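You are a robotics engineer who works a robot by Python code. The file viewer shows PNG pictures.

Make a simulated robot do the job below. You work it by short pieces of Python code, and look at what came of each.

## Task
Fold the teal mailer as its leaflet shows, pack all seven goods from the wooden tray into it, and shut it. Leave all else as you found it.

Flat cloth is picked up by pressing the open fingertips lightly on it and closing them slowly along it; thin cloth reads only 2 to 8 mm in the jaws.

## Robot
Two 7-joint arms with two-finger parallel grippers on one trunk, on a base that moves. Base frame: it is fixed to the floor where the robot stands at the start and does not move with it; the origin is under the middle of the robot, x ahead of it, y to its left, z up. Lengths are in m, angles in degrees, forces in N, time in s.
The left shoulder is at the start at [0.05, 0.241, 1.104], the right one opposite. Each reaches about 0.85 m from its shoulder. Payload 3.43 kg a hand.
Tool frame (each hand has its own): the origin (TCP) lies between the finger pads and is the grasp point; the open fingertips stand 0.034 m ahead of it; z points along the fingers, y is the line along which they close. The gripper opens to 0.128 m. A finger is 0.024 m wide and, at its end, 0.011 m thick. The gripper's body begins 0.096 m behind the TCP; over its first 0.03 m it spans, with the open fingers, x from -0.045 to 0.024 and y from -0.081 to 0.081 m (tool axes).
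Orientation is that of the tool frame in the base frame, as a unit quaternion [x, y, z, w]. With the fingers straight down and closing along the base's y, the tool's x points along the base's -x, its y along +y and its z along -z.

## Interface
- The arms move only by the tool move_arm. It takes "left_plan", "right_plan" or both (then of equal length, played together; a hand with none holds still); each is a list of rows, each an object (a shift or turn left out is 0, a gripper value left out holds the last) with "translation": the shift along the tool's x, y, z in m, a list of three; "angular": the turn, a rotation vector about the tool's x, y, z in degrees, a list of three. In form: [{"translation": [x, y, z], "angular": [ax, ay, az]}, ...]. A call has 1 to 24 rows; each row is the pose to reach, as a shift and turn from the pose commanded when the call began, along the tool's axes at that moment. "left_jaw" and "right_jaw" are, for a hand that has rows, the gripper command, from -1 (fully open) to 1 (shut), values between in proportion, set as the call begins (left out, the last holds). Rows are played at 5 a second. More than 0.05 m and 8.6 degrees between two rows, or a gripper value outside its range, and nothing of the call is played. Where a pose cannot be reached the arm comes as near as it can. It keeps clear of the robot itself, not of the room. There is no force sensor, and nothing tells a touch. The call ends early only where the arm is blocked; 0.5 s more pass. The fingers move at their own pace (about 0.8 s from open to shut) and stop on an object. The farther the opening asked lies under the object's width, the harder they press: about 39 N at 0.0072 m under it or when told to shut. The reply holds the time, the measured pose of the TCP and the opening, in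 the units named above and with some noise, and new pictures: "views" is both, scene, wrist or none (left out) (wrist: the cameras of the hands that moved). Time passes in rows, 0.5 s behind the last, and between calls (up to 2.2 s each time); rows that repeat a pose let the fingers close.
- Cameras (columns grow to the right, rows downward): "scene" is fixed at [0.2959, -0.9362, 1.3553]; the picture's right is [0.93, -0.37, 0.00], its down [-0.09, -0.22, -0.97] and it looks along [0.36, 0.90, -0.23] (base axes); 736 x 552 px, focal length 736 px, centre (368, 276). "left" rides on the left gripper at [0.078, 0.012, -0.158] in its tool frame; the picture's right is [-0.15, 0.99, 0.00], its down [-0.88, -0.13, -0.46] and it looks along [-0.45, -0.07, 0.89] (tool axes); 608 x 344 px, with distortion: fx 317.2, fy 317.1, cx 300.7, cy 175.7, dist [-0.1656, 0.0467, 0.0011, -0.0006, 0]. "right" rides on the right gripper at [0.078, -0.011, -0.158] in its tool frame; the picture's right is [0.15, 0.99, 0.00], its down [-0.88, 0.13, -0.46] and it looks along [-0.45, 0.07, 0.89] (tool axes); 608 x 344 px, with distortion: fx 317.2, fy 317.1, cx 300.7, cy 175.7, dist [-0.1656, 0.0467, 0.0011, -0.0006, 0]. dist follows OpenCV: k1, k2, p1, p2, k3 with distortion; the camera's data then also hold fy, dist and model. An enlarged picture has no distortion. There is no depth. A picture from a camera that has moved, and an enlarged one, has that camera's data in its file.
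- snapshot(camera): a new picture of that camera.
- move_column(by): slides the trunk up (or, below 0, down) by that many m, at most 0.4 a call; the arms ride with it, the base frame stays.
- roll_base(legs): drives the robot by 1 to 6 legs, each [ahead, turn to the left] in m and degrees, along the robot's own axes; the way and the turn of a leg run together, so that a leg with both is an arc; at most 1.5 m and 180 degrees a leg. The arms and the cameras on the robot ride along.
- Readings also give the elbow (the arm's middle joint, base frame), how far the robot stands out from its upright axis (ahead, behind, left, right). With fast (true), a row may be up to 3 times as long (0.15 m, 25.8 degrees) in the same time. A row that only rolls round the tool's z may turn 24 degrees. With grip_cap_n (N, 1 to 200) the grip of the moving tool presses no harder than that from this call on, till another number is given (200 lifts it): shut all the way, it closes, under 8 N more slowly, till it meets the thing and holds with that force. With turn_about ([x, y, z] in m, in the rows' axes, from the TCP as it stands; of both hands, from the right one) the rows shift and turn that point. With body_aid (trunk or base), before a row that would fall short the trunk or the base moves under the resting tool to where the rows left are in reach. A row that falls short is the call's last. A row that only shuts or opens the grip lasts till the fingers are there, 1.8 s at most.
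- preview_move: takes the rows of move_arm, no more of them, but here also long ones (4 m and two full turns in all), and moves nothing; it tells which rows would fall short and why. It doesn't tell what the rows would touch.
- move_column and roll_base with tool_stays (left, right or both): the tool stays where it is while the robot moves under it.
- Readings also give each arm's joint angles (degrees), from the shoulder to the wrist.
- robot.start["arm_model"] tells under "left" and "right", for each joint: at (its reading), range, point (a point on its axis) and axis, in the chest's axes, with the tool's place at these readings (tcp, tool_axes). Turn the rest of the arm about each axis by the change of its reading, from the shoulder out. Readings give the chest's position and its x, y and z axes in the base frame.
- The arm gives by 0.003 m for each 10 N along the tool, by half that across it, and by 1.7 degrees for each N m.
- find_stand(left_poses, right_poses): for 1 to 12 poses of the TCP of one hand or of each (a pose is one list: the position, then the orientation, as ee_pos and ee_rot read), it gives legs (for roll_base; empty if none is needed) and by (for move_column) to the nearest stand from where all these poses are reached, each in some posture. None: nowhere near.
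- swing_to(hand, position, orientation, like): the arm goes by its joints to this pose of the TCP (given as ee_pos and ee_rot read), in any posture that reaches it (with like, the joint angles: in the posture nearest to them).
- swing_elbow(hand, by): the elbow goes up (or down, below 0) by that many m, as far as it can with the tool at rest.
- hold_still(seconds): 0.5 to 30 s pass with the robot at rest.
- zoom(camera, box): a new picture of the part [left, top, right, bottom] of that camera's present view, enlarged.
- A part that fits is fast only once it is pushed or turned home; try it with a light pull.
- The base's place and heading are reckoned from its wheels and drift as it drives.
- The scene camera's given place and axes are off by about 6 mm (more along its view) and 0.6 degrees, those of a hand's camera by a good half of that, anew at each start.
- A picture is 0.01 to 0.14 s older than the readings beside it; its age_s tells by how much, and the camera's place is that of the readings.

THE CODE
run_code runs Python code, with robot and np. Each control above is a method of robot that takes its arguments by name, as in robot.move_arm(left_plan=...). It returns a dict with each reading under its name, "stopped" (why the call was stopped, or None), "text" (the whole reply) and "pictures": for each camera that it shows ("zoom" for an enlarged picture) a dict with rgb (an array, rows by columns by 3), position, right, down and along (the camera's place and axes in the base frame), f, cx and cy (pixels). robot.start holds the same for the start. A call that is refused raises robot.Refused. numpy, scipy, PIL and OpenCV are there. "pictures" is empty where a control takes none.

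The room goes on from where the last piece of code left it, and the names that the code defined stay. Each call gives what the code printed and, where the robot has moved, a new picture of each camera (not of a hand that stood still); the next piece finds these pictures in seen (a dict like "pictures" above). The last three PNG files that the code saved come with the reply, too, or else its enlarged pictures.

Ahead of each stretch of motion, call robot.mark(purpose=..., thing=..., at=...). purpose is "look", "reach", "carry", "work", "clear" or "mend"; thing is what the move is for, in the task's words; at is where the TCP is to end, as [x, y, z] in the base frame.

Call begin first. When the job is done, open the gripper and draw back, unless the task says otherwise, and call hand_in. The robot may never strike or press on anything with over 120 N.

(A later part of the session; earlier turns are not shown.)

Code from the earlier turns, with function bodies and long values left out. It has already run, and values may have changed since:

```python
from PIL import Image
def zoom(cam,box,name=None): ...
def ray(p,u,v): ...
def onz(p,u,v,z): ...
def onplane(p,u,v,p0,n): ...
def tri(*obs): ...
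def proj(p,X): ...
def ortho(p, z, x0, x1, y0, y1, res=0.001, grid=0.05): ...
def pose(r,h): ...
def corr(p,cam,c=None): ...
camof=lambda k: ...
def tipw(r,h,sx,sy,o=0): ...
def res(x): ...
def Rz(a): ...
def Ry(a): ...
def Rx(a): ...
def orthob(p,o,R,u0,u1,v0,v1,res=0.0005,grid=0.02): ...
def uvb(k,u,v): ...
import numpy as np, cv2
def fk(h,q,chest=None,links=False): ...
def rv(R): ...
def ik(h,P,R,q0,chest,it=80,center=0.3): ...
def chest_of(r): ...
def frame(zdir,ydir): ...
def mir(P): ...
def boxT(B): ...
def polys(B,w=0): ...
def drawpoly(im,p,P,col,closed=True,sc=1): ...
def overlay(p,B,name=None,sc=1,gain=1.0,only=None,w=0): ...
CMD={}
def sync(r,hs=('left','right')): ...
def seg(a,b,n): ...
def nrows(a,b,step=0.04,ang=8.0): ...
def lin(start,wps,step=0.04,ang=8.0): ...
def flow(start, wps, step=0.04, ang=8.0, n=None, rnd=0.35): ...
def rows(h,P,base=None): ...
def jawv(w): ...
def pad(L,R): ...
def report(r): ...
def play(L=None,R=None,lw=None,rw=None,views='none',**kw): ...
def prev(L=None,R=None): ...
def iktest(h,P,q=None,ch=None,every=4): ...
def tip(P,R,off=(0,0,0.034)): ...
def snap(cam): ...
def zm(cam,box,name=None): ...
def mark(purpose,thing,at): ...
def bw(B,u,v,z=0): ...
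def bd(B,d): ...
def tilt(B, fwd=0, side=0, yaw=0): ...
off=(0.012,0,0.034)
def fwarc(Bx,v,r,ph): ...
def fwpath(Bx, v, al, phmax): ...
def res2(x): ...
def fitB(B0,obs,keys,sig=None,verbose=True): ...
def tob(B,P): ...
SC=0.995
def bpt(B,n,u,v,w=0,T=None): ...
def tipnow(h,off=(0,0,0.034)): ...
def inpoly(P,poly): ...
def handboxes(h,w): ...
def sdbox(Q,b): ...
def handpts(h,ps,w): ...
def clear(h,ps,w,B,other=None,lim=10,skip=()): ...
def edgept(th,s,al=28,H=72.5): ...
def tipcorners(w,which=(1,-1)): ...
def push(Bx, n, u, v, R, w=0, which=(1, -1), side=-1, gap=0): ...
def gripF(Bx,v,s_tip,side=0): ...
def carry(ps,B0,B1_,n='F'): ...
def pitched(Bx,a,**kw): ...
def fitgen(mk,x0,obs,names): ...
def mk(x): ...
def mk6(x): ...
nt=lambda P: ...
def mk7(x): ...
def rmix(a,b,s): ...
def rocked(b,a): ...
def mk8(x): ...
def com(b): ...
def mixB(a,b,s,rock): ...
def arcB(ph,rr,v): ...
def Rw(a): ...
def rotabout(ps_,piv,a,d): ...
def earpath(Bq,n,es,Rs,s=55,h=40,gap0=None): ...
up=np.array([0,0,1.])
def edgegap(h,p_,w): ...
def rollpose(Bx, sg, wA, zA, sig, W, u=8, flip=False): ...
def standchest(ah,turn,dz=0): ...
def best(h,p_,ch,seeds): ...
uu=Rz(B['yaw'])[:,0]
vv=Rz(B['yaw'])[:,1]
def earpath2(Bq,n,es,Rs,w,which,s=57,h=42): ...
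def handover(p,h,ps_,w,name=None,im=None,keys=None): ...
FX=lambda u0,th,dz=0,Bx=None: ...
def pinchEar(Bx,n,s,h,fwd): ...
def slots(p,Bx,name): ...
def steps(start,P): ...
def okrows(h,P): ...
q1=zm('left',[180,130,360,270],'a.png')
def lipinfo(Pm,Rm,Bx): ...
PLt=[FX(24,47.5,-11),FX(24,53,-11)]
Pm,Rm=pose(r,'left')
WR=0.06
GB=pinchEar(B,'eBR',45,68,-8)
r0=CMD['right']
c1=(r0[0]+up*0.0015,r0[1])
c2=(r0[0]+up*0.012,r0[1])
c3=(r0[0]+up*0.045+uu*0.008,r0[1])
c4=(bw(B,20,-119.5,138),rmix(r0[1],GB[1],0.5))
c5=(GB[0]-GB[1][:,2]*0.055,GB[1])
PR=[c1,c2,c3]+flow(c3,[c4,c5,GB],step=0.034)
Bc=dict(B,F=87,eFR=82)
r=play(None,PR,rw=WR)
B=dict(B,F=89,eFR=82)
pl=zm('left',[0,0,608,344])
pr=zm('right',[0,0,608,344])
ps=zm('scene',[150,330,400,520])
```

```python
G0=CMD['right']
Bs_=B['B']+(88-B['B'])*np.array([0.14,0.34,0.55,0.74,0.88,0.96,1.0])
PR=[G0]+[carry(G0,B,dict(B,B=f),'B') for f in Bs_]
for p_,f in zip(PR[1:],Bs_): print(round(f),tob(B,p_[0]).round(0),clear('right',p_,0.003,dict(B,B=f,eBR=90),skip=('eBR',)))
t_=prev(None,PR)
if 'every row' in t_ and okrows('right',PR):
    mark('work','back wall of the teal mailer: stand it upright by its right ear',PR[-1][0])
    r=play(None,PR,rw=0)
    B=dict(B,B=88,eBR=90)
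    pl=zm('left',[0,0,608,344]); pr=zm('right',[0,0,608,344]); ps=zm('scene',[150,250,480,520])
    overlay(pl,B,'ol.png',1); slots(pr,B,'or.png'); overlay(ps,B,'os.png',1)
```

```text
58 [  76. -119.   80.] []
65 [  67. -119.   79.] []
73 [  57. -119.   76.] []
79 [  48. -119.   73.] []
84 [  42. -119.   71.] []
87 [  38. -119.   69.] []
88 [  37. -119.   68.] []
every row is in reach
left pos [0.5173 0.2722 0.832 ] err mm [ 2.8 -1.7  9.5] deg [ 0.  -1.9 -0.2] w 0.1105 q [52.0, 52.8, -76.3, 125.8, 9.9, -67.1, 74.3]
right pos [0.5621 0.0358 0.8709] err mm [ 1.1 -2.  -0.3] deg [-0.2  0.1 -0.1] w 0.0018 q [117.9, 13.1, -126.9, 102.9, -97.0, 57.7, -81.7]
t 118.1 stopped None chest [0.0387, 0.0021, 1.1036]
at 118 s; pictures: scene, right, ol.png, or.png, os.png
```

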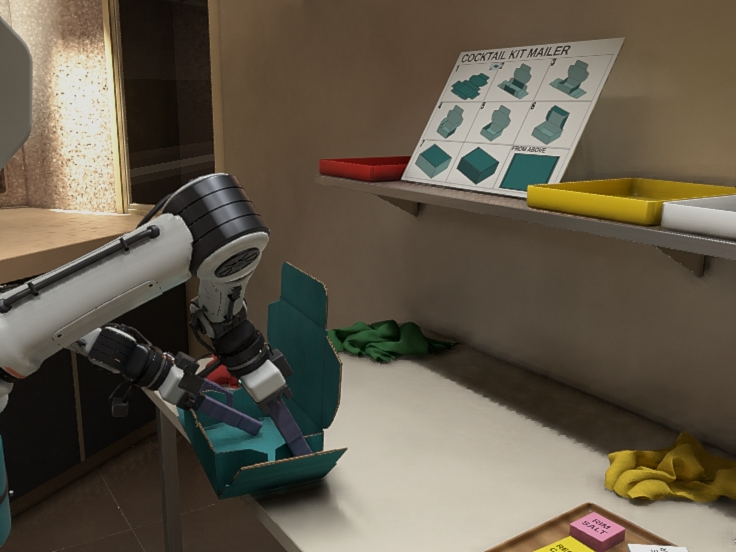

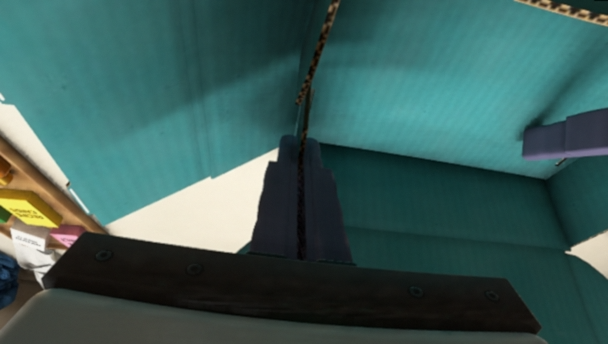

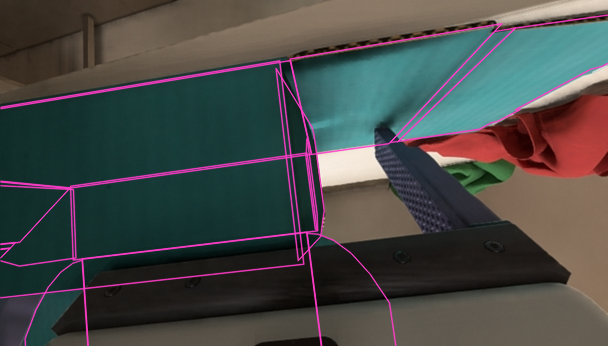

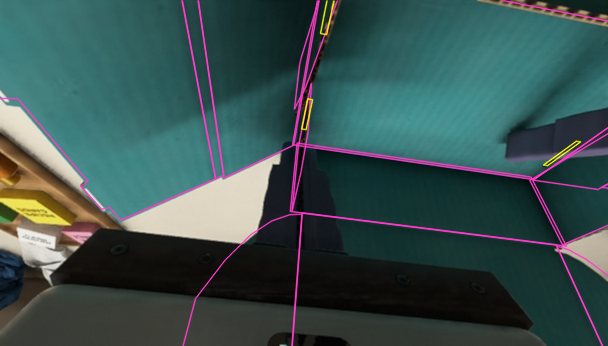

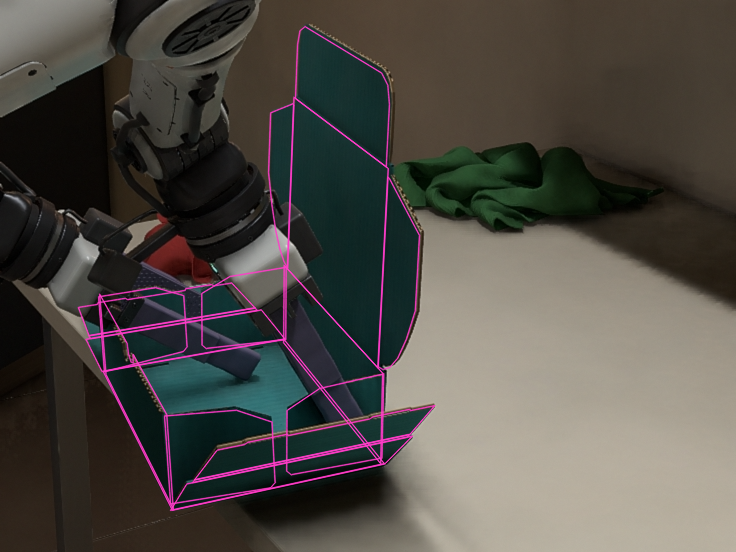

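```python
p_=FX(24,53.7,-6.5);p_=(p_[0]+vv*0.0012,p_[1])
mark('work','left ears of the teal mailer: clamp them to keep the walls upright',p_[0])
r=play([p_]*5,None,lw=0)
Pm,Rm=pose(r,'left');print('tip',tob(B,Pm+Rm@np.array(off)).round(1),lipinfo(Pm,Rm,dict(B,F=88.5)))
B=dict(B,eFL=90,eBL=90)
pl=zm('left',[0,0,608,344]); pr=zm('right',[0,0,608,344]); ps=zm('scene',[165,360,345,500])
overlay(pl,B,'ol.png',1); slots(pr,B,'or.png'); overlay(ps,B,'os.png',1)
```

```text
left pos [0.5151 0.274  0.8327] err mm [ 1.1 -1.1  5.9] deg [-0.  -1.  -0.4] w 0.0028 q [52.0, 53.1, -76.1, 126.0, 10.4, -67.1, 73.9]
right pos [0.5622 0.0362 0.8712] err mm [ 1.2 -1.6  0. ] deg [-0.4  0.2 -0.1] w 0.0018 q [117.9, 13.1, -126.8, 102.7, -96.7, 57.9, -82.0]
t 119.7 stopped None chest [0.039, 0.0023, 1.1036]
tip [ 25.5 119.3  -0.3] [[ 16.5 -60.6 -94.6]
 [ 14.7 -60.5 -92.2]
 [ 16.7  -5.8 -95. ]
 [ 14.9  -5.8 -92.6]]
at 120 s; pictures: scene, left, ol.png, or.png, os.png
```

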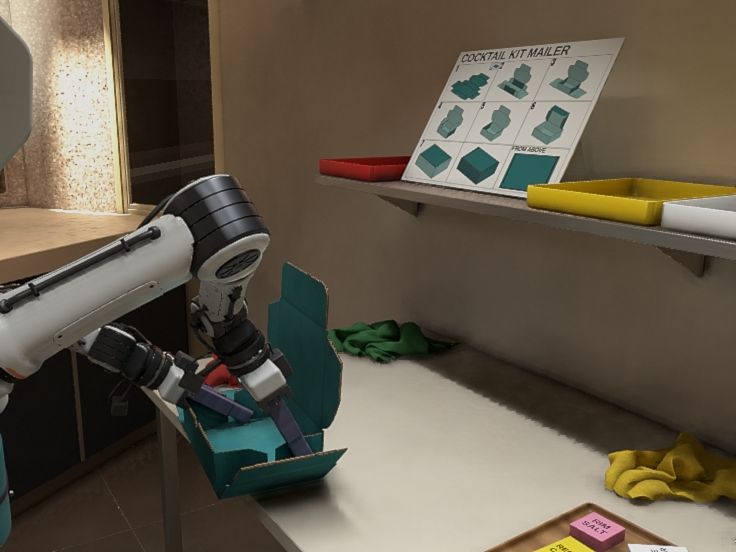

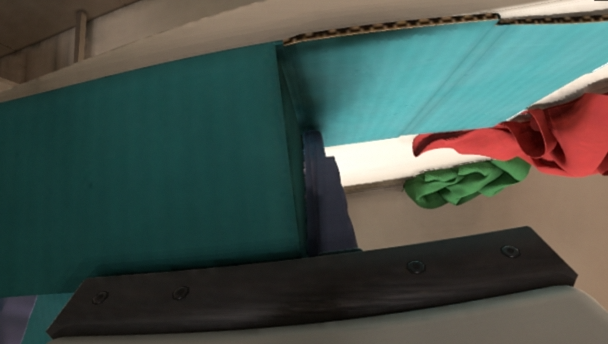

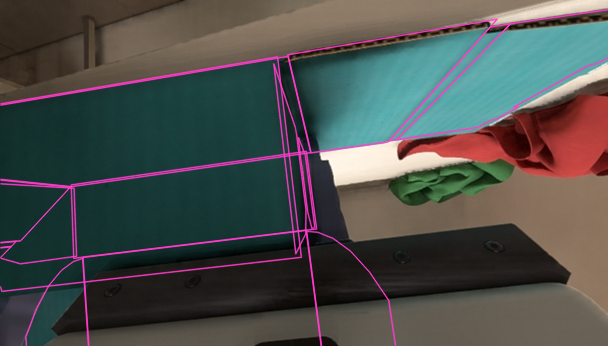

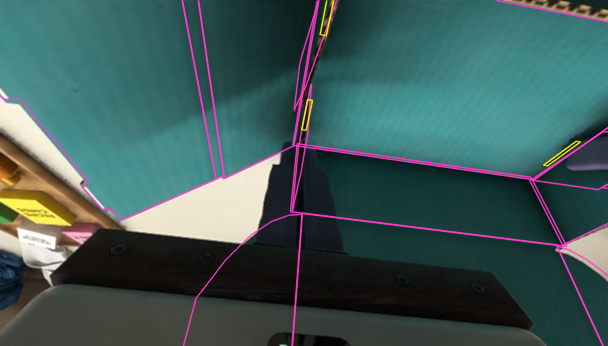

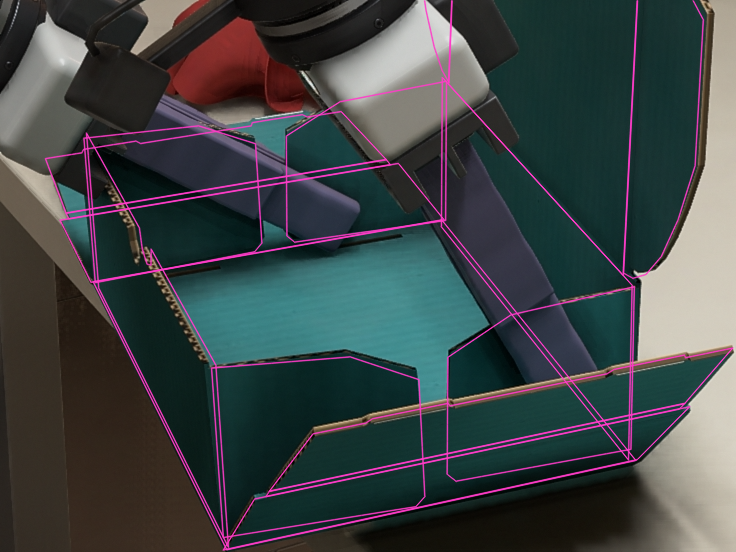

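```python
B=dict(B,F=87.5,B=87,lid=-2,eFR=81,eBR=81)
WR=0.045; VH=123.5*SC
def wallpt(phi,rho,r_):
    # point on the outer face of the inner wall, and the inward normal, in (w,z) mm
    d=lambda a:np.array([-np.cos(np.radians(a)),np.sin(np.radians(a))])
    a=phi+rho;m=np.array([np.sin(np.radians(a)),np.cos(np.radians(a))])
    return np.array([0,-1.5])+72.1*d(phi)+7*d(phi+rho/2)+r_*d(a)-1.5*m,m
def rollAp(Bx,sg,Ap,sig,W,u=3,yaw=0):
    # Ap: pad-side corner of the inner fingertip
    s=np.radians(sig);c=np.array([np.cos(s),np.sin(s)]);d=np.array([np.sin(s),-np.cos(s)])
    T=Ap-c*W*500-d*34
    return (bw(Bx,u,sg*(VH-T[0]),T[1]),tilt(Bx,side=-sg*sig,yaw=yaw))
def rollstage(Bx,sg,phi,rho,r_,sig,W,gap=0,u=3):
    P,m=wallpt(phi,rho,r_);s=np.radians(sig);c=np.array([np.cos(s),np.sin(s)])
    Ap=P-m*gap-(c*10.5 if c@m>0 else 0)
    return rollAp(Bx,sg,Ap,sig,W,u),Ap,Ap-c*W*1e3
ST=[(41,0,40,68),(54,3,40,67),(67,6,40,65),(79,9,39,62),(90,14,38,58),(91,37,33,53),(91,58,29,45),(90.5,75,30.5,37),(90,91,32,29),(90,107,35.5,21),(90,121,40.5,13),(90,133,47,6),(90,143,56,0)]
ROLL=[]
for ph,ro,r_,sg_ in ST:
    p_,Ap,Cp=rollstage(B,-1,ph,ro,r_,sg_,WR);ROLL.append(p_)
    b=dict(B,oR=ph,sR=ro/2,iR=ro/2,eFR=90,eBR=90)
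    print(ph,ro,Ap.round(1),Cp.round(1),clear('right',p_,WR,b,other=('left',CMD['left'],0.003),lim=6)[:5])
pre0=rollstage(B,-1,41,0,42,68,WR,gap=6)[0]
r0=CMD['right'];dz_=-r0[1][:,2]
c1=(r0[0]+dz_*0.0015,r0[1]);c2=(r0[0]+dz_*0.012,r0[1]);c3=(r0[0]+dz_*0.048-vv*0.004,rmix(r0[1],pre0[1],0.05))
c4=tip(bw(B,10,-175,125),rmix(r0[1],pre0[1],0.35));c5=tip(bw(B,4,-272,122),rmix(r0[1],pre0[1],0.75));c6=(pre0[0]-pre0[1][:,2]*0.055-up*0.008,pre0[1])
PR=[c1,c2,c3]+flow(c3,[c4,c5,c6,pre0],step=0.04)
for b_ in PR: print(tob(B,b_[0]).round(0),clear('right',b_,WR,B)[:3])
print(steps(r0,PR+ROLL));t_=prev(None,PR+ROLL[:24-len(PR)]);iktest('right',PR+ROLL,every=3)
```

```text
41 0 [-94.8  65.8] [-111.7   24. ] [(0.4, 'tip+', 'iR'), (5.1, 'fin+', 'iR')]
54 3 [-73.5  85.7] [-91.1  44.2] [(0.9, 'tip+', 'iR')]
67 6 [-48.1  99.7] [-67.2  59. ] [(0.9, 'tip+', 'iR')]
79 9 [-22.3 105.9] [-43.5  66.2] [(0.2, 'tip+', 'iR')]
90 14 [  3.  105.9] [-20.8  67.7] [(-0.1, 'tip+', 'iR')]
91 37 [ 22.7 104.1] [-4.4 68.2] [(-0.0, 'tip+', 'iR'), (4.6, 'tip-', 'oR'), (4.6, 'tip-', 'sR')]
91 58 [28.8 92.9] [-3.  61.1] [(0.2, 'tip+', 'iR'), (2.6, 'tip-', 'oR'), (5.6, 'tip-', 'eBR')]
90.5 75 [34.1 85.2] [-1.8 58.1] [(0.9, 'tip+', 'iR'), (1.9, 'tip-', 'oR'), (4.3, 'tip-', 'eBR'), (4.5, 'tip-', 'eFR')]
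90 91 [37.  76.4] [-2.3 54.6] [(0.3, 'tip+', 'iR'), (1.1, 'tip-', 'oR'), (4.9, 'tip-', 'eBR'), (4.9, 'tip-', 'eFR')]
90 107 [40.  65.8] [-2.  49.7] [(0.7, 'tip-', 'oR'), (1.3, 'tip+', 'iR'), (4.5, 'tip-', 'eBR'), (4.6, 'tip-', 'eFR')]
90 121 [41.6 54.5] [-2.3 44.4] [(1.0, 'tip-', 'oR'), (1.3, 'tip+', 'iR'), (4.8, 'tip-', 'eBR'), (4.8, 'tip-', 'eFR')]
90 133 [41.8 42.4] [-2.9 37.7] [(0.4, 'tip+', 'iR'), (1.7, 'tip-', 'oR'), (4.9, 'fin-', 'oR'), (4.9, 'fin-', 'sR'), (4.9, 'tip-', 'sR')]
90 143 [41.5 29. ] [-3.5 29. ] [(1.1, 'tip+', 'iR'), (2.0, 'fin-', 'oR'), (2.0, 'fin-', 'sR'), (2.0, 'tip-', 'oR'), (5.9, 'tip-', 'eBR')]
[  36. -119.   69.] [(5.4, 'tip-', 'oR')]
[  31. -119.   78.] []
[  15. -123.  111.] []
[  10. -146.  126.] []
[   4. -170.  142.] []
[   1. -195.  150.] []
[   0. -224.  151.] [(4.7, 'tip-', 'iR')]
[   0. -253.  148.] []
[   0. -280.  143.] []
[   1. -300.  127.] []
[   2. -308.   96.] []
[   3. -300.   64.] []
[   3. -263.   54.] [(6.4, 'tip+', 'iR')]
[(2, 0.0), (11, 0.0), (36, 3.6), (29, 7.7), (29, 7.7), (27, 7.7), (28, 7.7), (29, 7.7), (28, 7.7), (25, 7.7), (32, 7.7), (33, 6.8), (39, 0.1), (6, 0.0), (30, 1.0), (30, 2.0), (27, 3.0), (25, 4.0), (20, 5.0), (9, 8.0), (7, 8.0), (6, 8.0), (8, 8.0), (9, 8.0), (9, 7.0), (11, 6.0)]
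every row is in reach
0 [ 110.   18. -117.  103. -103.   67.  -83.] e 0.0000 a 0.0 margin 30 elbow [ 0.43 -0.24  1.2 ]
3 [ 106.   36. -100.  114. -101.   72.  -91.] e 0.0000 a 0.0 margin 30 elbow [ 0.42 -0.34  1.17]
6 [  93.   64.  -85.  118.  -83.   60. -119.] e 0.0000 a 0.0 margin 26 elbow [ 0.34 -0.46  1.11]
9 [  64.   77.  -67.  103.  -48.   58. -161.] e 0.0000 a 0.0 margin 11 elbow [ 0.27 -0.5   1.07]
12 [  20.   47.  -15.   92.  -66.   76. -163.] e 0.0000 a 0.0 margin 9 elbow [ 0.27 -0.43  0.91]
15 [  26.   42.  -16.   99.  -75.   76. -149.] e 0.0000 a 0.0 margin 23 elbow [ 0.29 -0.4   0.9 ]
18 [  45.   41.  -37.  103.  -86.   72. -131.] e 0.0000 a 0.0 margin 41 elbow [ 0.35 -0.38  0.94]
21 [  71.   37.  -65.  100.  -91.   79. -114.] e 0.0000 a 0.0 margin 36 elbow [ 0.41 -0.35  1.03]
24 [  91.   22.  -90.   88.  -87.   85. -106.] e 0.0000 a 0.0 margin 30 elbow [ 0.44 -0.27  1.11]
25 [  94.   17.  -96.   84.  -86.   86. -105.] e 0.0000 a 0.0 margin 29 elbow [ 0.44 -0.24  1.12]
at 120 s; pictures: scene
```

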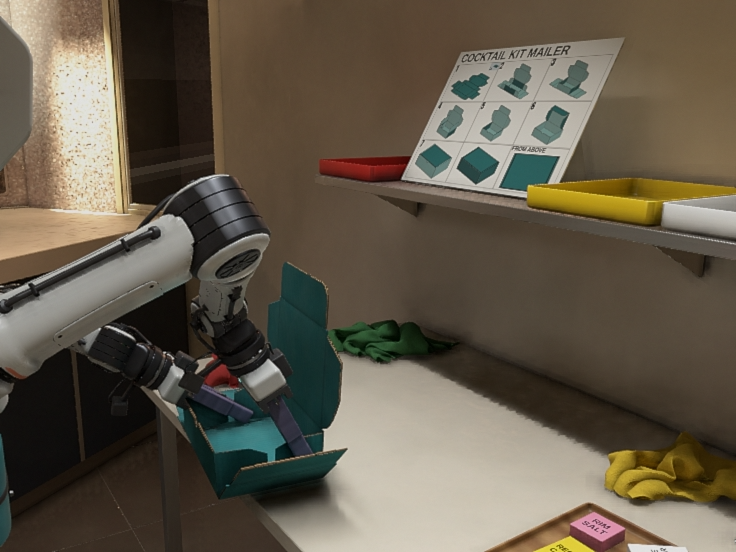

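```python
c4=tip(bw(B,10,-175,132),rmix(r0[1],pre0[1],0.35));c5=tip(bw(B,4,-274,130),rmix(r0[1],pre0[1],0.75))
PR=[c1,c2,c3]+flow(c3,[c4,c5,c6,pre0],step=0.04)
print([clear('right',b_,WR,B)[:1] for b_ in PR])
t_=prev(None,PR)
if 'every row' in t_ and okrows('right',PR):
    mark('reach','right inner wall of the teal mailer',pre0[0])
    r=play(None,PR,rw=WR)
    pl=zm('left',[0,0,608,344]); pr=zm('right',[0,0,608,344]); ps=zm('scene',[150,250,480,520])
    overlay(pl,B,'ol.png',1); slots(pr,B,'or.png'); overlay(ps,B,'os.png',1)
```

```text
[[(5.4, 'tip-', 'oR')], [], [], [], [], [], [], [], [], [], [], [], [(6.4, 'tip+', 'iR')]]
every row is in reach
left pos [0.5148 0.2744 0.8327] err mm [ 0.8 -0.7  5.9] deg [ 0.  -1.1 -0. ] w 0.0025 q [51.6, 53.1, -76.3, 125.9, 9.6, -67.0, 74.4]
right pos [ 0.5351 -0.1074  0.8579] err mm [-0.6  0.7 -0. ] deg [-0.1 -0.2  0.2] w 0.0451 q [26.4, 56.9, -30.8, 91.5, -53.7, 67.0, -169.4]
t 123.5 stopped None chest [0.039, 0.0031, 1.1047]
at 124 s; pictures: scene, right, ol.png, or.png, os.png
```

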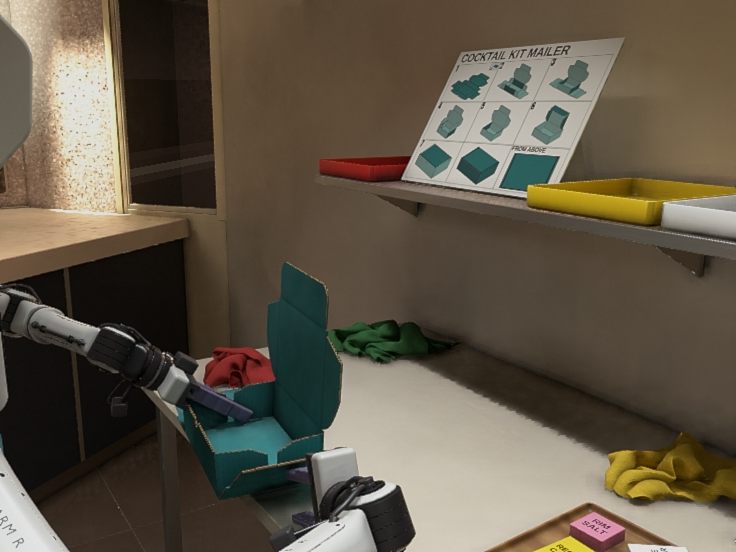

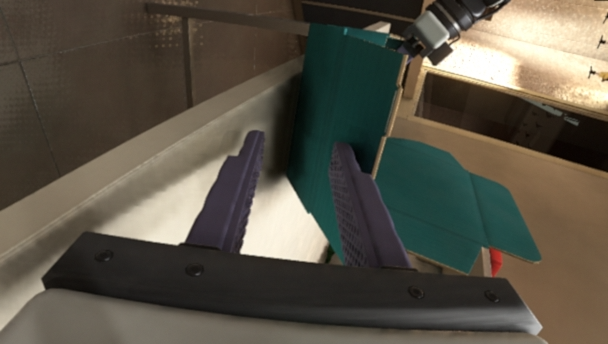

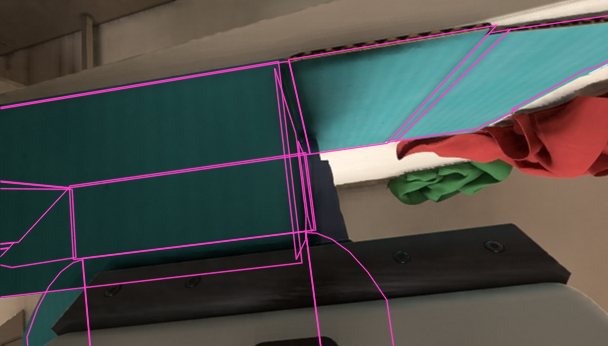

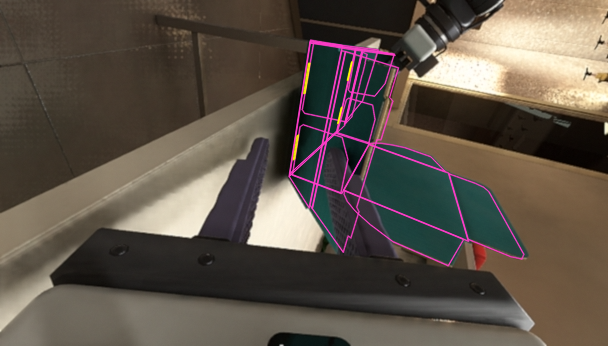

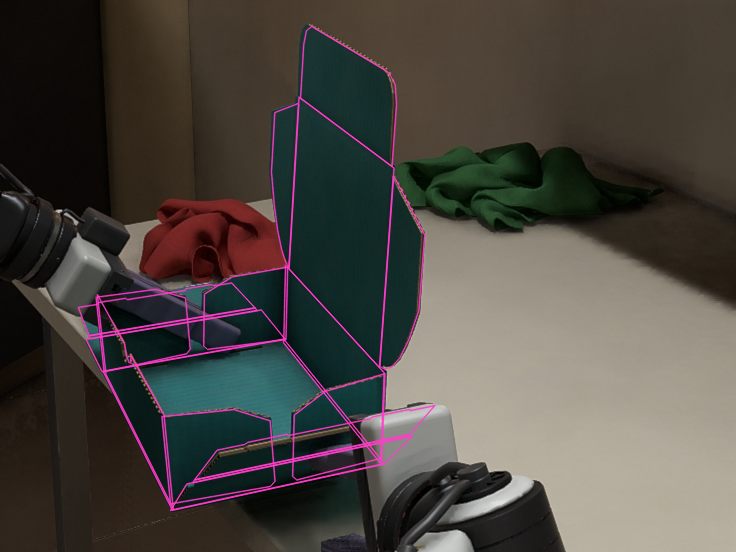

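```python
PR=ROLL[:10]
t_=prev(None,PR)
if 'every row' in t_ and okrows('right',PR):
    mark('work','right inner wall of the teal mailer: roll it over the ears',PR[-1][0])
    r=play(None,PR)
    Bq=dict(B,oR=90,sR=58,iR=49,eFR=90,eBR=90)
    pr=zm('right',[0,0,608,344],'a.png'); ps=zm('scene',[165,360,365,510],'b.png')
    slots(pr,Bq,'or.png'); overlay(ps,Bq,'os.png',1)
```

```text
every row is in reach
left pos [0.5153 0.2749 0.8326] err mm [ 1.3 -0.2  5.8] deg [-0.1 -1.5 -0.1] w 0.0025 q [51.4, 53.3, -76.3, 125.9, 9.1, -66.6, 74.6]
right pos [0.5264 0.0383 0.8938] err mm [-0.7 -0.4  0.8] deg [ 0.2 -0.2  0.2] w 0.0452 q [71.4, 30.6, -63.4, 96.9, -96.9, 88.3, -111.0]
t 126.1 stopped None chest [0.0389, 0.0032, 1.1047]
at 126 s; pictures: scene, right, b.png, or.png, os.png
```

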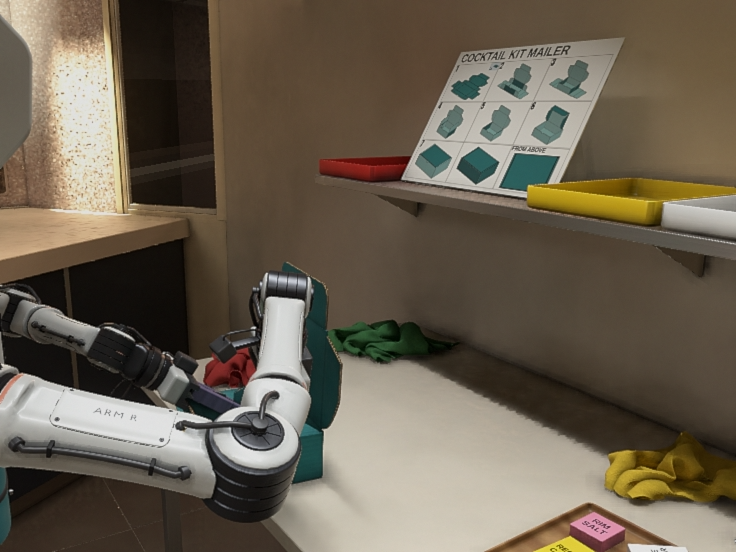

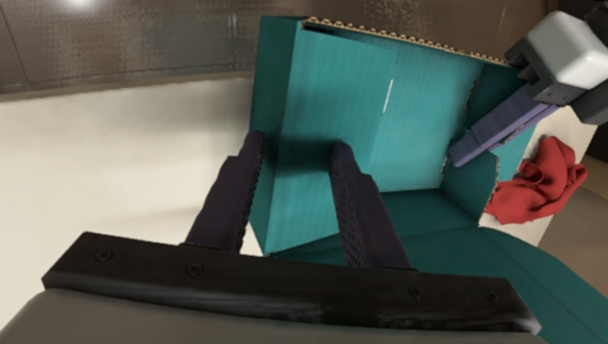

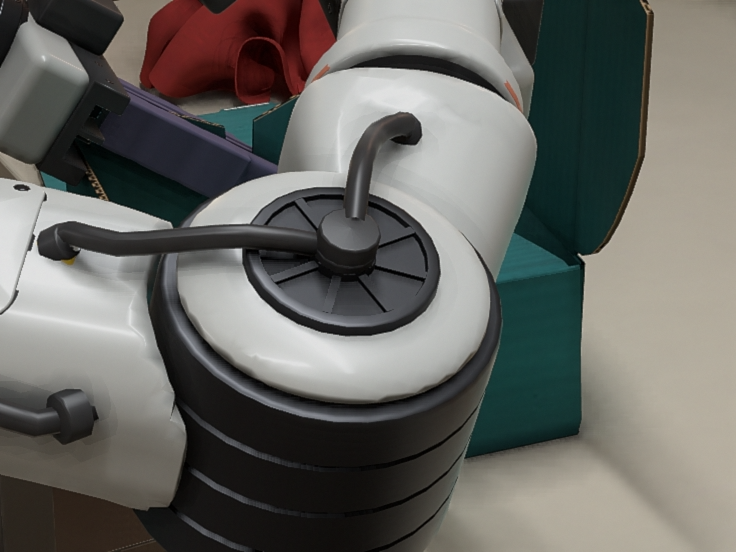

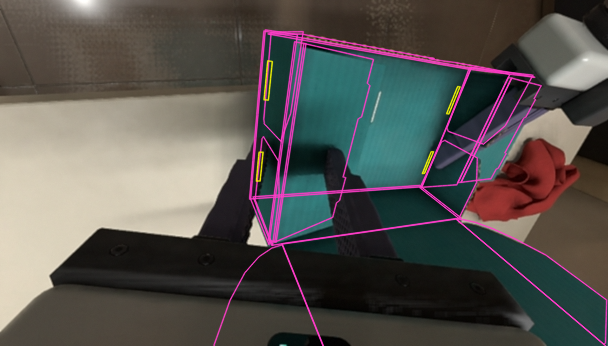

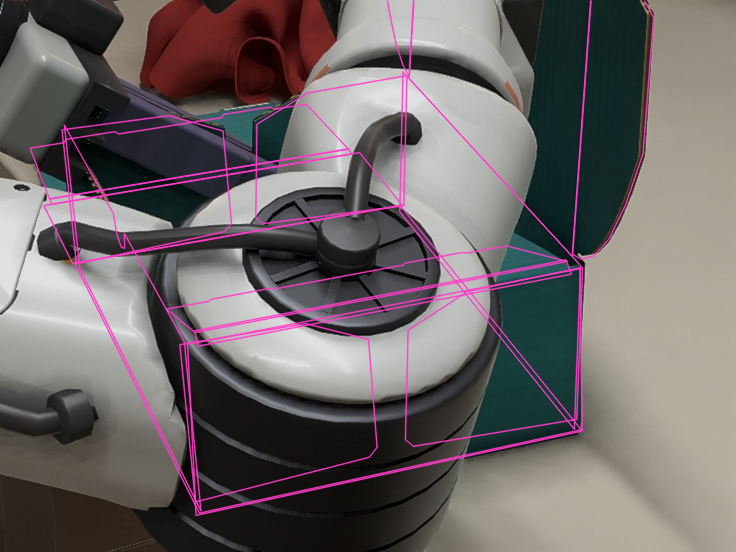

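```python
q1=zm('right',[230,0,430,110],'a.png'); q2=zm('right',[220,160,420,270],'b.png')
```

```text
at 126 s; pictures: a.png, b.png
```

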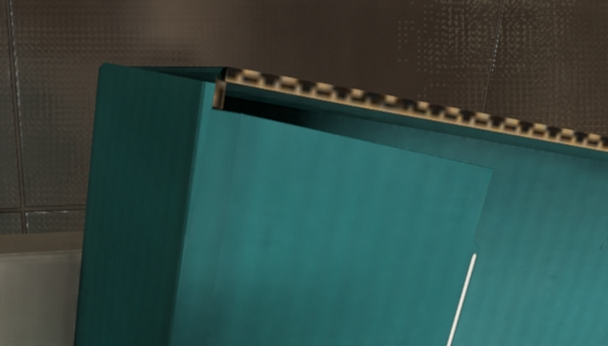

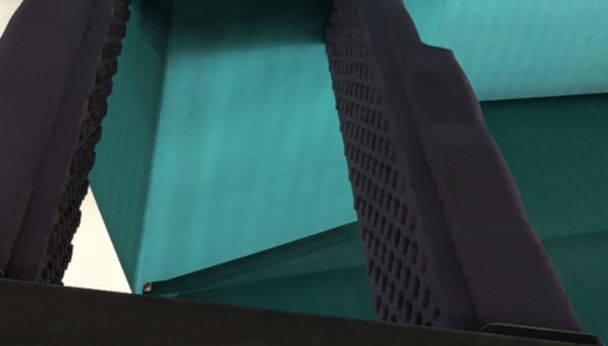

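```python
sh=lambda p_,dv=0,dz=0,du=0:(p_[0]+vv*dv/1e3+up*dz/1e3+uu*du/1e3,p_[1])
PR=[ROLL[10],ROLL[11],sh(ROLL[12],-2),sh(ROLL[12],-7,-3)]
assert okrows('right',PR)
mark('work','right inner wall of the teal mailer: push it down',PR[-1][0])
r=play(None,PR)
pr=zm('right',[0,0,608,344],'a.png')
SQ=tip(bw(B,3,-(VH-4.5),24),tilt(B))
mark('work','right inner wall of the teal mailer: press it out against the ears',SQ[0])
r=play(None,[SQ]*3,rw=0)
Bq=dict(B,oR=90,sR=90,iR=90,eFR=90,eBR=90)
pr=zm('right',[0,0,608,344]); ps=zm('scene',[165,360,365,510],'b.png');q1=zm('right',[230,0,400,150],'c.png')
slots(pr,Bq,'or.png')
```

```text
left pos [0.5154 0.2745 0.8325] err mm [ 1.4 -0.6  5.7] deg [ 0.1 -1.6  0.1] w 0.0025 q [51.4, 53.1, -76.3, 125.9, 8.9, -66.9, 74.7]
right pos [0.5249 0.0444 0.8644] err mm [-1.9  0.5  0.9] deg [ 0.  -0.3  0.1] w 0.0458 q [78.2, 17.5, -74.7, 86.1, -102.4, 100.7, -106.5]
t 127.3 stopped None chest [0.039, 0.0032, 1.1047]
left pos [0.5159 0.2735 0.8339] err mm [ 1.9 -1.6  7.1] deg [ 0.1 -1.6  0.3] w 0.0025 q [51.3, 52.8, -76.4, 125.8, 8.7, -67.1, 74.8]
right pos [0.5268 0.0339 0.8644] err mm [-0.5 -2.5  2.9] deg [ 0.  0. -0.] w 0.0085 q [78.0, 19.0, -74.4, 87.0, -102.0, 100.9, -107.0]
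t 128.3 stopped None chest [0.0388, 0.0029, 1.1048]
at 128 s; pictures: scene, right, b.png, c.png, or.png
```

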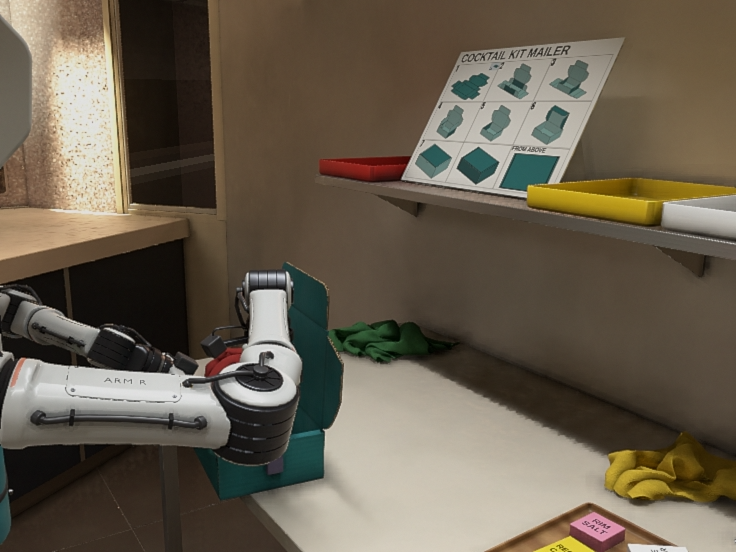

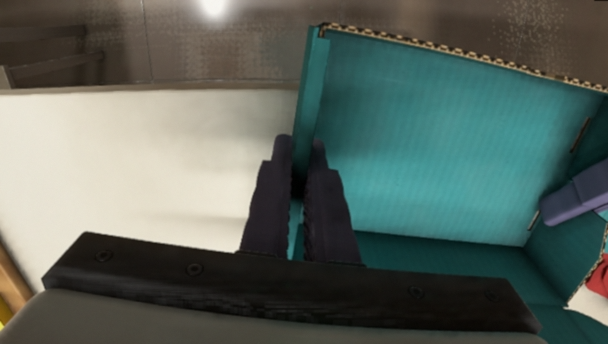

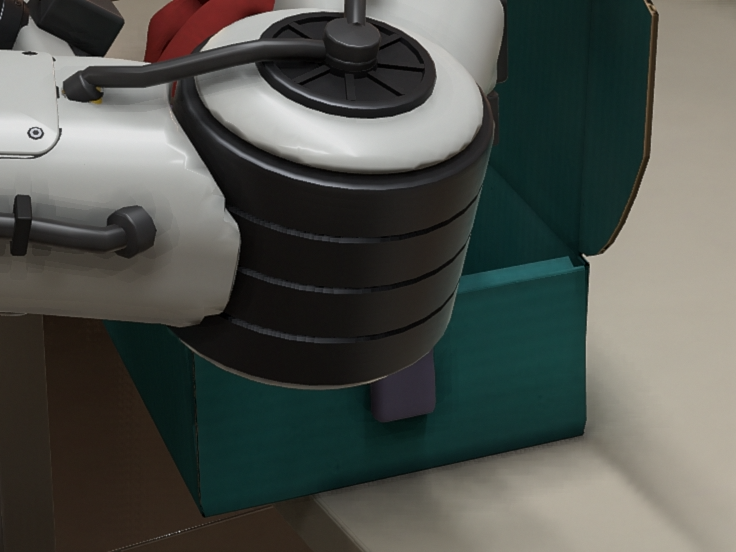

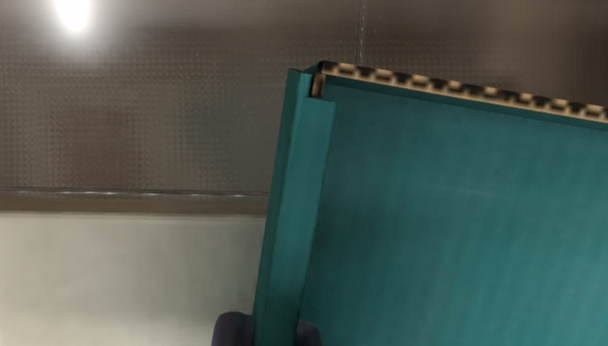

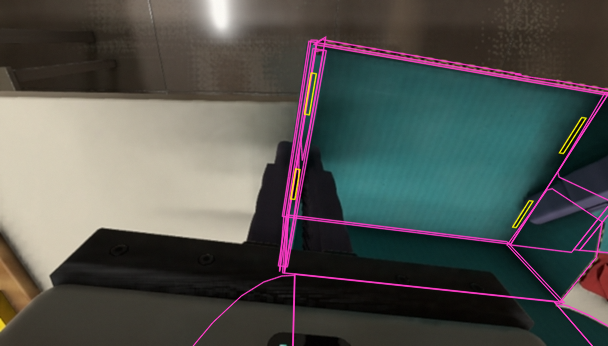

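```python
print(r['text'])
q1=zm('scene',[295,418,335,448],'a.png');
a=overlay(q1,Bq,only=('oR','sR','iR','B','eBR'),w=-3,gain=1.6);b=overlay(q1,dict(Bq,sR=68,iR=112),only=('oR','sR','iR','B','eBR'),w=-3,gain=1.6)
Image.fromarray(np.hstack([a,b])).save('b.png')
q2=zm('right',[295,12,345,52],'c.png')
```

```text
time_s: 128.3
left_ee_pos: [0.5159, 0.2735, 0.8339]
left_ee_rot: [-0.028, 0.885, 0.015, 0.464]
left_grip_width: 0.0025
left_joint angles: [51.3, 52.8, -76.4, 125.8, 8.7, -67.1, 74.8]
left_elbow: [0.1536, 0.5121, 0.9814]
right_ee_pos: [0.5268, 0.0339, 0.8644]
right_ee_rot: [-0.029, 1.0, 0.0, 0.0]
right_grip_width: 0.0085
right_joint angles: [78.0, 19.0, -74.4, 87.0, -102.0, 100.9, -107.0]
right_elbow: [0.4417, -0.2497, 1.0493]
right joints allow a turn about the tool's z of: [280.0, -60.0]
trunk travel left (down, up): [-0.275, 0.126]
robot x, y, heading: [0.0395, 0.0016, 11.1]
stands out: [0.555, 0.28, 0.54, 0.391]
chest position: [0.0388, 0.0029, 1.1048]
chest axes: [[0.9811, 0.1933, 0.0015], [-0.1933, 0.9811, 0.0005], [-0.0014, -0.0008, 1.0]]
at 128 s; pictures: a.png, b.png, c.png
```

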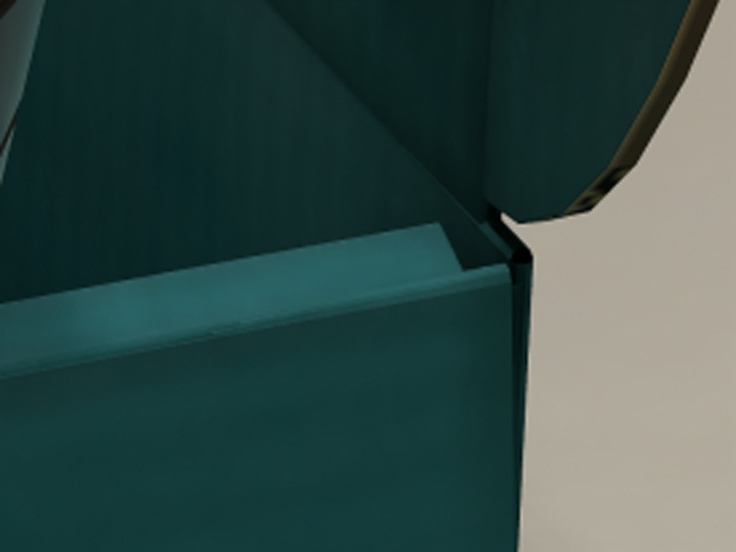

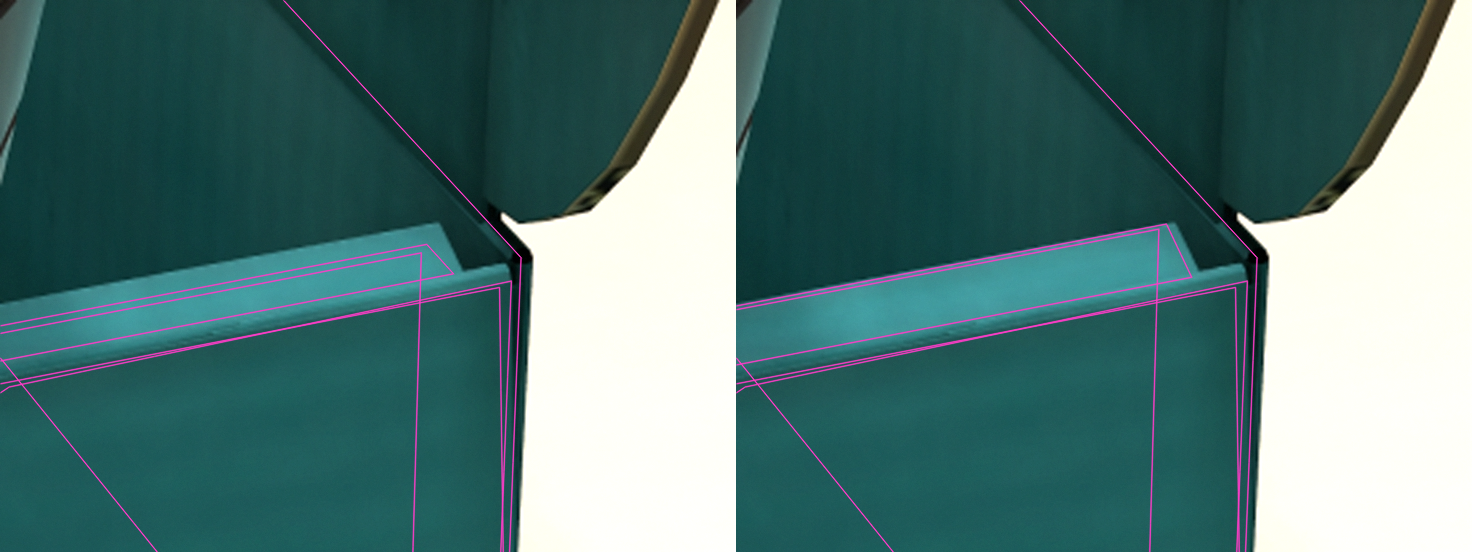

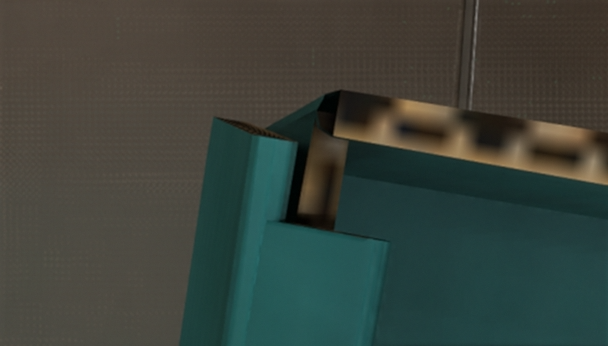

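```python
B=dict(B,oR=90,sR=70,iR=110,eFR=90,eBR=90,eFL=85,eBL=85)
def toppress(Bx,sg,u,w,z,sig=45,fwd=12):
    # shut fingers from the box's inside, the lower edge of the tips at (w,z) on the wall sg
    R=tilt(Bx,fwd=fwd,side=sg*sig);C=tipcorners(0)@R.T;lo=C[np.argsort(C[:,2])[:2]]
    c=lo.mean(0);c[2]=lo[:,2].min()
    return (bw(Bx,u,sg*(VH-w),z)-c,R)
TP=toppress(B,-1,-25,7,74.5+18)
l0=CMD['left'];d0=-l0[1][:,2]
e1=(l0[0]+up*0.004,l0[1]);e2=(l0[0]+up*0.014+d0*0.002,l0[1]);e3=(l0[0]+up*0.052+d0*0.012,rmix(l0[1],TP[1],0.05))
e4=tip(bw(B,5,95,104),rmix(l0[1],TP[1],0.25));e5=tip(bw(B,-20,-60,118),rmix(l0[1],TP[1],0.9))
PL=[e1,e2,e3]+flow(e3,[e4,e5,TP],step=0.04)
for a_ in PL: print(tob(B,a_[0]).round(0),clear('left',a_,0.02,B,other=('right',CMD['right'],0.0085))[:3])
print(clear('left',toppress(B,-1,-25,7,72),0,B,other=('right',CMD['right'],0.0085)))
print(steps(l0,PL));t_=prev(PL,None)
```

```text
[  4. 121.  27.] [(-1.4, 'tip+', 'oL'), (-0.6, 'tip-', 'base'), (-0.4, 'body', 'F')]
[  2. 121.  38.] [(3.9, 'fin+', 'eBL'), (3.9, 'fin+', 'eFL'), (3.9, 'tip+', 'eBL')]
[ -6. 121.  82.] [(2.7, 'tip+', 'eBL'), (9.5, 'tip+', 'eFL')]
[-14. 108. 112.] []
[-19.  87. 126.] []
[-22.  61. 132.] []
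[-24.  33. 135.] []
[-26.   5. 138.] [(19.3, 'fin-', 'other body'), (22.6, 'tip-', 'other body')]
[-28. -25. 140.] [(-3.0, 'fin-', 'other body'), (3.0, 'tip-', 'other body'), (24.6, 'fin-', 'other house')]
[-30. -62. 136.] [(-1.3, 'fin-', 'other body'), (1.2, 'fin-', 'other house'), (2.0, 'tip-', 'other fin+')]
[ -32. -100.  125.] [(-7.9, 'body', 'other wrist'), (-2.2, 'body', 'other neck'), (-1.9, 'body', 'other house')]
[(-14.0, 'body', 'other house'), (-1.8, 'tip+', 'iR'), (-1.8, 'tip+', 'sR'), (-1.7, 'body', 'other neck'), (0.3, 'body', 'other body'), (2.7, 'tip+', 'eFR'), (3.3, 'tip+', 'oR'), (4.9, 'tip+', 'other fin+')]
[(4, 0.0), (11, 0.0), (45, 3.0), (33, 7.8), (26, 7.8), (27, 7.8), (28, 7.8), (28, 7.8), (30, 7.8), (37, 6.8), (39, 3.7)]
every row is in reach
at 128 s; pictures: scene
```

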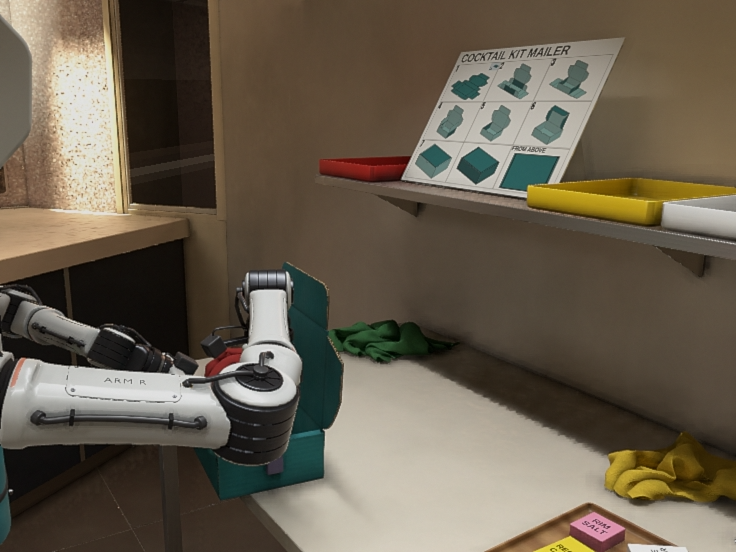

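```python
def handboxes(h,w):
    a=w/2;cy=0.012 if h=='left' else -0.011
    return {'tip+':((-0.012,0.012),(a,a+0.011),(0.002,0.034)),'fin+':((-0.013,0.013),(a,a+0.017),(-0.100,0.002)),
    'tip-':((-0.012,0.012),(-a-0.011,-a),(0.002,0.034)),'fin-':((-0.013,0.013),(-a-0.017,-a),(-0.100,0.002)),
    'body':((-0.024,0.024),(-0.068,0.068),(-0.146,-0.096)),'motor':((-0.05,-0.02),(-0.024,0.024),(-0.17,-0.115)),
    'neck':((-0.04,0.04),(-0.04,0.04),(-0.2,-0.146)),'wrist':((-0.048,0.048),(-0.048,0.048),(-0.28,-0.2)),'cam':((0.060,0.102),(cy-0.018,cy+0.018),(-0.19,-0.148))}
def crossclear(pl_,wl,pr_,wr,lim=30):
    out=[]
    for (h,p_,w),(h2,p2_,w2) in ((('left',pl_,wl),('right',pr_,wr)),(('right',pr_,wr),('left',pl_,wl))):
        HB=handboxes(h,w)
        for k2,P in handpts(h2,p2_,w2).items():
            Q=(P-p_[0])@p_[1]
            for k,b in HB.items():
                d=sdbox(Q,b).min()*1e3
                if d<lim: out.append((round(float(d),1),h[0]+k,h2[0]+k2))
    return sorted(out)[:3]
s1=zm('scene',[150,230,400,420]);im=handover(s1,'left',pose(r,'left'),0.0025);handover(s1,'right',pose(r,'right'),0.0085,'a.png',im=im)
SIG=54
TP=toppress(B,-1,-26,7,74.5+14,sig=SIG,fwd=14)
e3=(l0[0]+up*0.052+d0*0.012,rmix(l0[1],TP[1],0.05))
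e4=tip(bw(B,0,95,98),rmix(l0[1],TP[1],0.3));e5=tip(bw(B,-27,-50,104),rmix(l0[1],TP[1],0.97))
PL=[e1,e2,e3]+flow(e3,[e4,e5,TP],step=0.04)
for a_ in PL: print(tob(B,a_[0]).round(0),clear('left',a_,0.02,B)[:2],crossclear(a_,0.02,CMD['right'],0.0085))
print(crossclear(toppress(B,-1,-26,7,72,sig=SIG,fwd=14),0.0,CMD['right'],0.0085))
print(steps(l0,PL));t_=prev(PL,None)
```

```text
[  4. 121.  27.] [(-1.4, 'tip+', 'oL'), (-0.6, 'tip-', 'base')] []
[  2. 121.  38.] [(3.9, 'fin+', 'eBL'), (3.9, 'fin+', 'eFL')] []
[ -6. 121.  82.] [(2.5, 'tip+', 'eBL'), (9.4, 'tip+', 'eFL')] []
[-13. 113. 100.] [(8.6, 'tip+', 'eBL')] []
[-20. 104. 114.] [] []
[-24.  87. 120.] [] []
[-26.  67. 122.] [] []
[-29.  47. 123.] [] []
[-31.  26. 123.] [] []
[-33.   4. 123.] [] []
[-35. -23. 123.] [] [(14.2, 'lfin-', 'rbody'), (14.2, 'rbody', 'lfin-'), (19.8, 'ltip-', 'rbody')]
[-35. -59. 121.] [] [(5.2, 'lfin-', 'rbody'), (5.2, 'ltip-', 'rfin+'), (5.2, 'rfin+', 'ltip-')]
[-34. -95. 118.] [(6.8, 'tip+', 'iR'), (6.8, 'tip+', 'sR')] [(4.4, 'rfin+', 'ltip+'), (4.4, 'rfin-', 'ltip-'), (4.8, 'ltip+', 'rfin+')]
[(4.4, 'rfin+', 'ltip+'), (4.4, 'rfin-', 'ltip-'), (5.0, 'ltip+', 'rfin+')]
[(4, 0.0), (11, 0.0), (45, 3.3), (20, 7.3), (19, 7.3), (18, 7.3), (20, 7.3), (21, 7.3), (21, 7.3), (22, 7.3), (27, 7.3), (36, 3.8), (36, 1.0)]
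every row is in reach
at 128 s; pictures: scene, a.png
```

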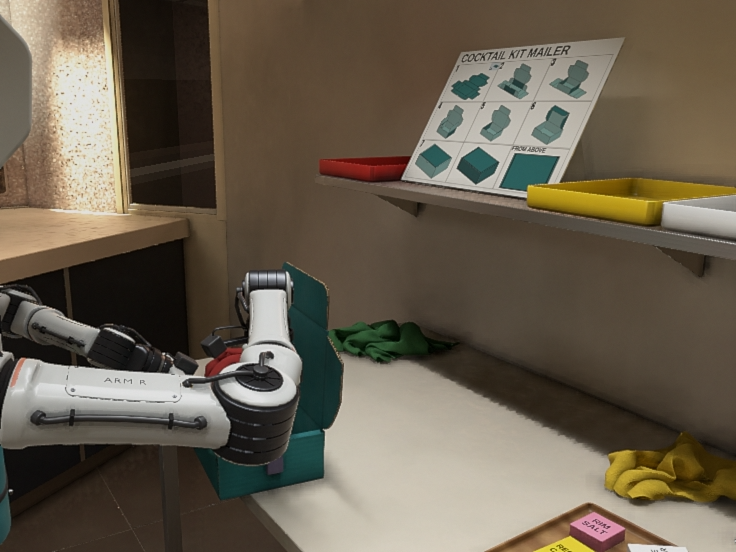

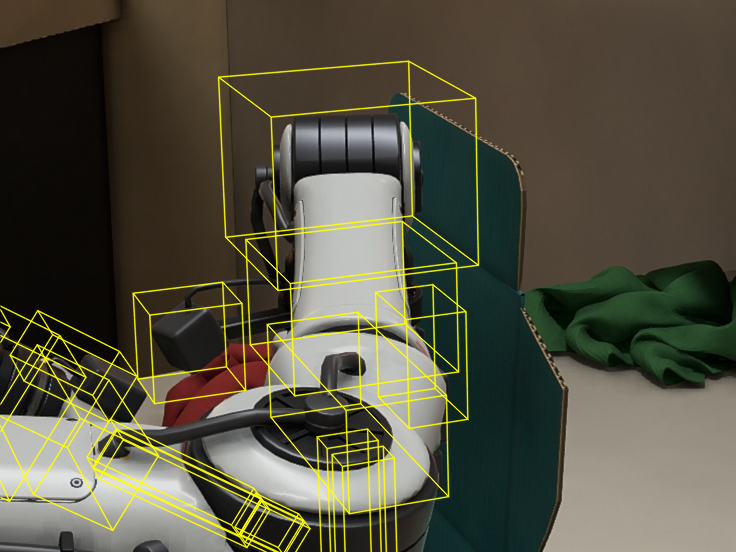

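```python
UP_=-31
TP=toppress(B,-1,UP_,7,74.5+16,sig=SIG,fwd=14)
e5=tip(bw(B,-33,-50,103),rmix(l0[1],TP[1],0.97))
PL=[e1,e2,e3]+flow(e3,[e4,e5,TP],step=0.04)
print([crossclear(a_,0.02,CMD['right'],0.0085)[:1] for a_ in PL[-3:]])
t_=prev(PL,None)
if 'every row' in t_ and okrows('left',PL):
    mark('reach','top of the right wall of the teal mailer',TP[0])
    r=play(PL,None,lw=0.02)
    print('R tcp',tob(B,pose(r,'right')[0]).round(1))
    pl=zm('left',[0,0,608,344]); pr=zm('right',[0,0,608,344]); ps=zm('scene',[150,250,480,520])
    slots(pl,B,'ol.png'); slots(pr,B,'or.png'); overlay(ps,B,'os.png',1)
```

```text
[[(16.1, 'lfin-', 'rbody')], [(10.2, 'rbody', 'lfin-')], [(9.2, 'lfin-', 'rbody')]]
every row is in reach
left pos [0.4853 0.057  0.9218] err mm [ 1.5  0.1 -1.8] deg [ 0.2 -0.2  0.2] w 0.0205 q [60.7, 37.7, -63.5, 111.2, 86.4, -51.5, 61.4]
right pos [0.5274 0.0345 0.8649] err mm [ 0.1 -1.9  3.4] deg [-0.2 -0.   0.2] w 0.0084 q [78.1, 18.9, -74.4, 86.9, -102.1, 100.9, -107.0]
t 132.0 stopped None chest [0.0394, 0.0035, 1.1048]
R tcp [   3.  -120.3   61.4]
at 132 s; pictures: scene, left, ol.png, or.png, os.png
```

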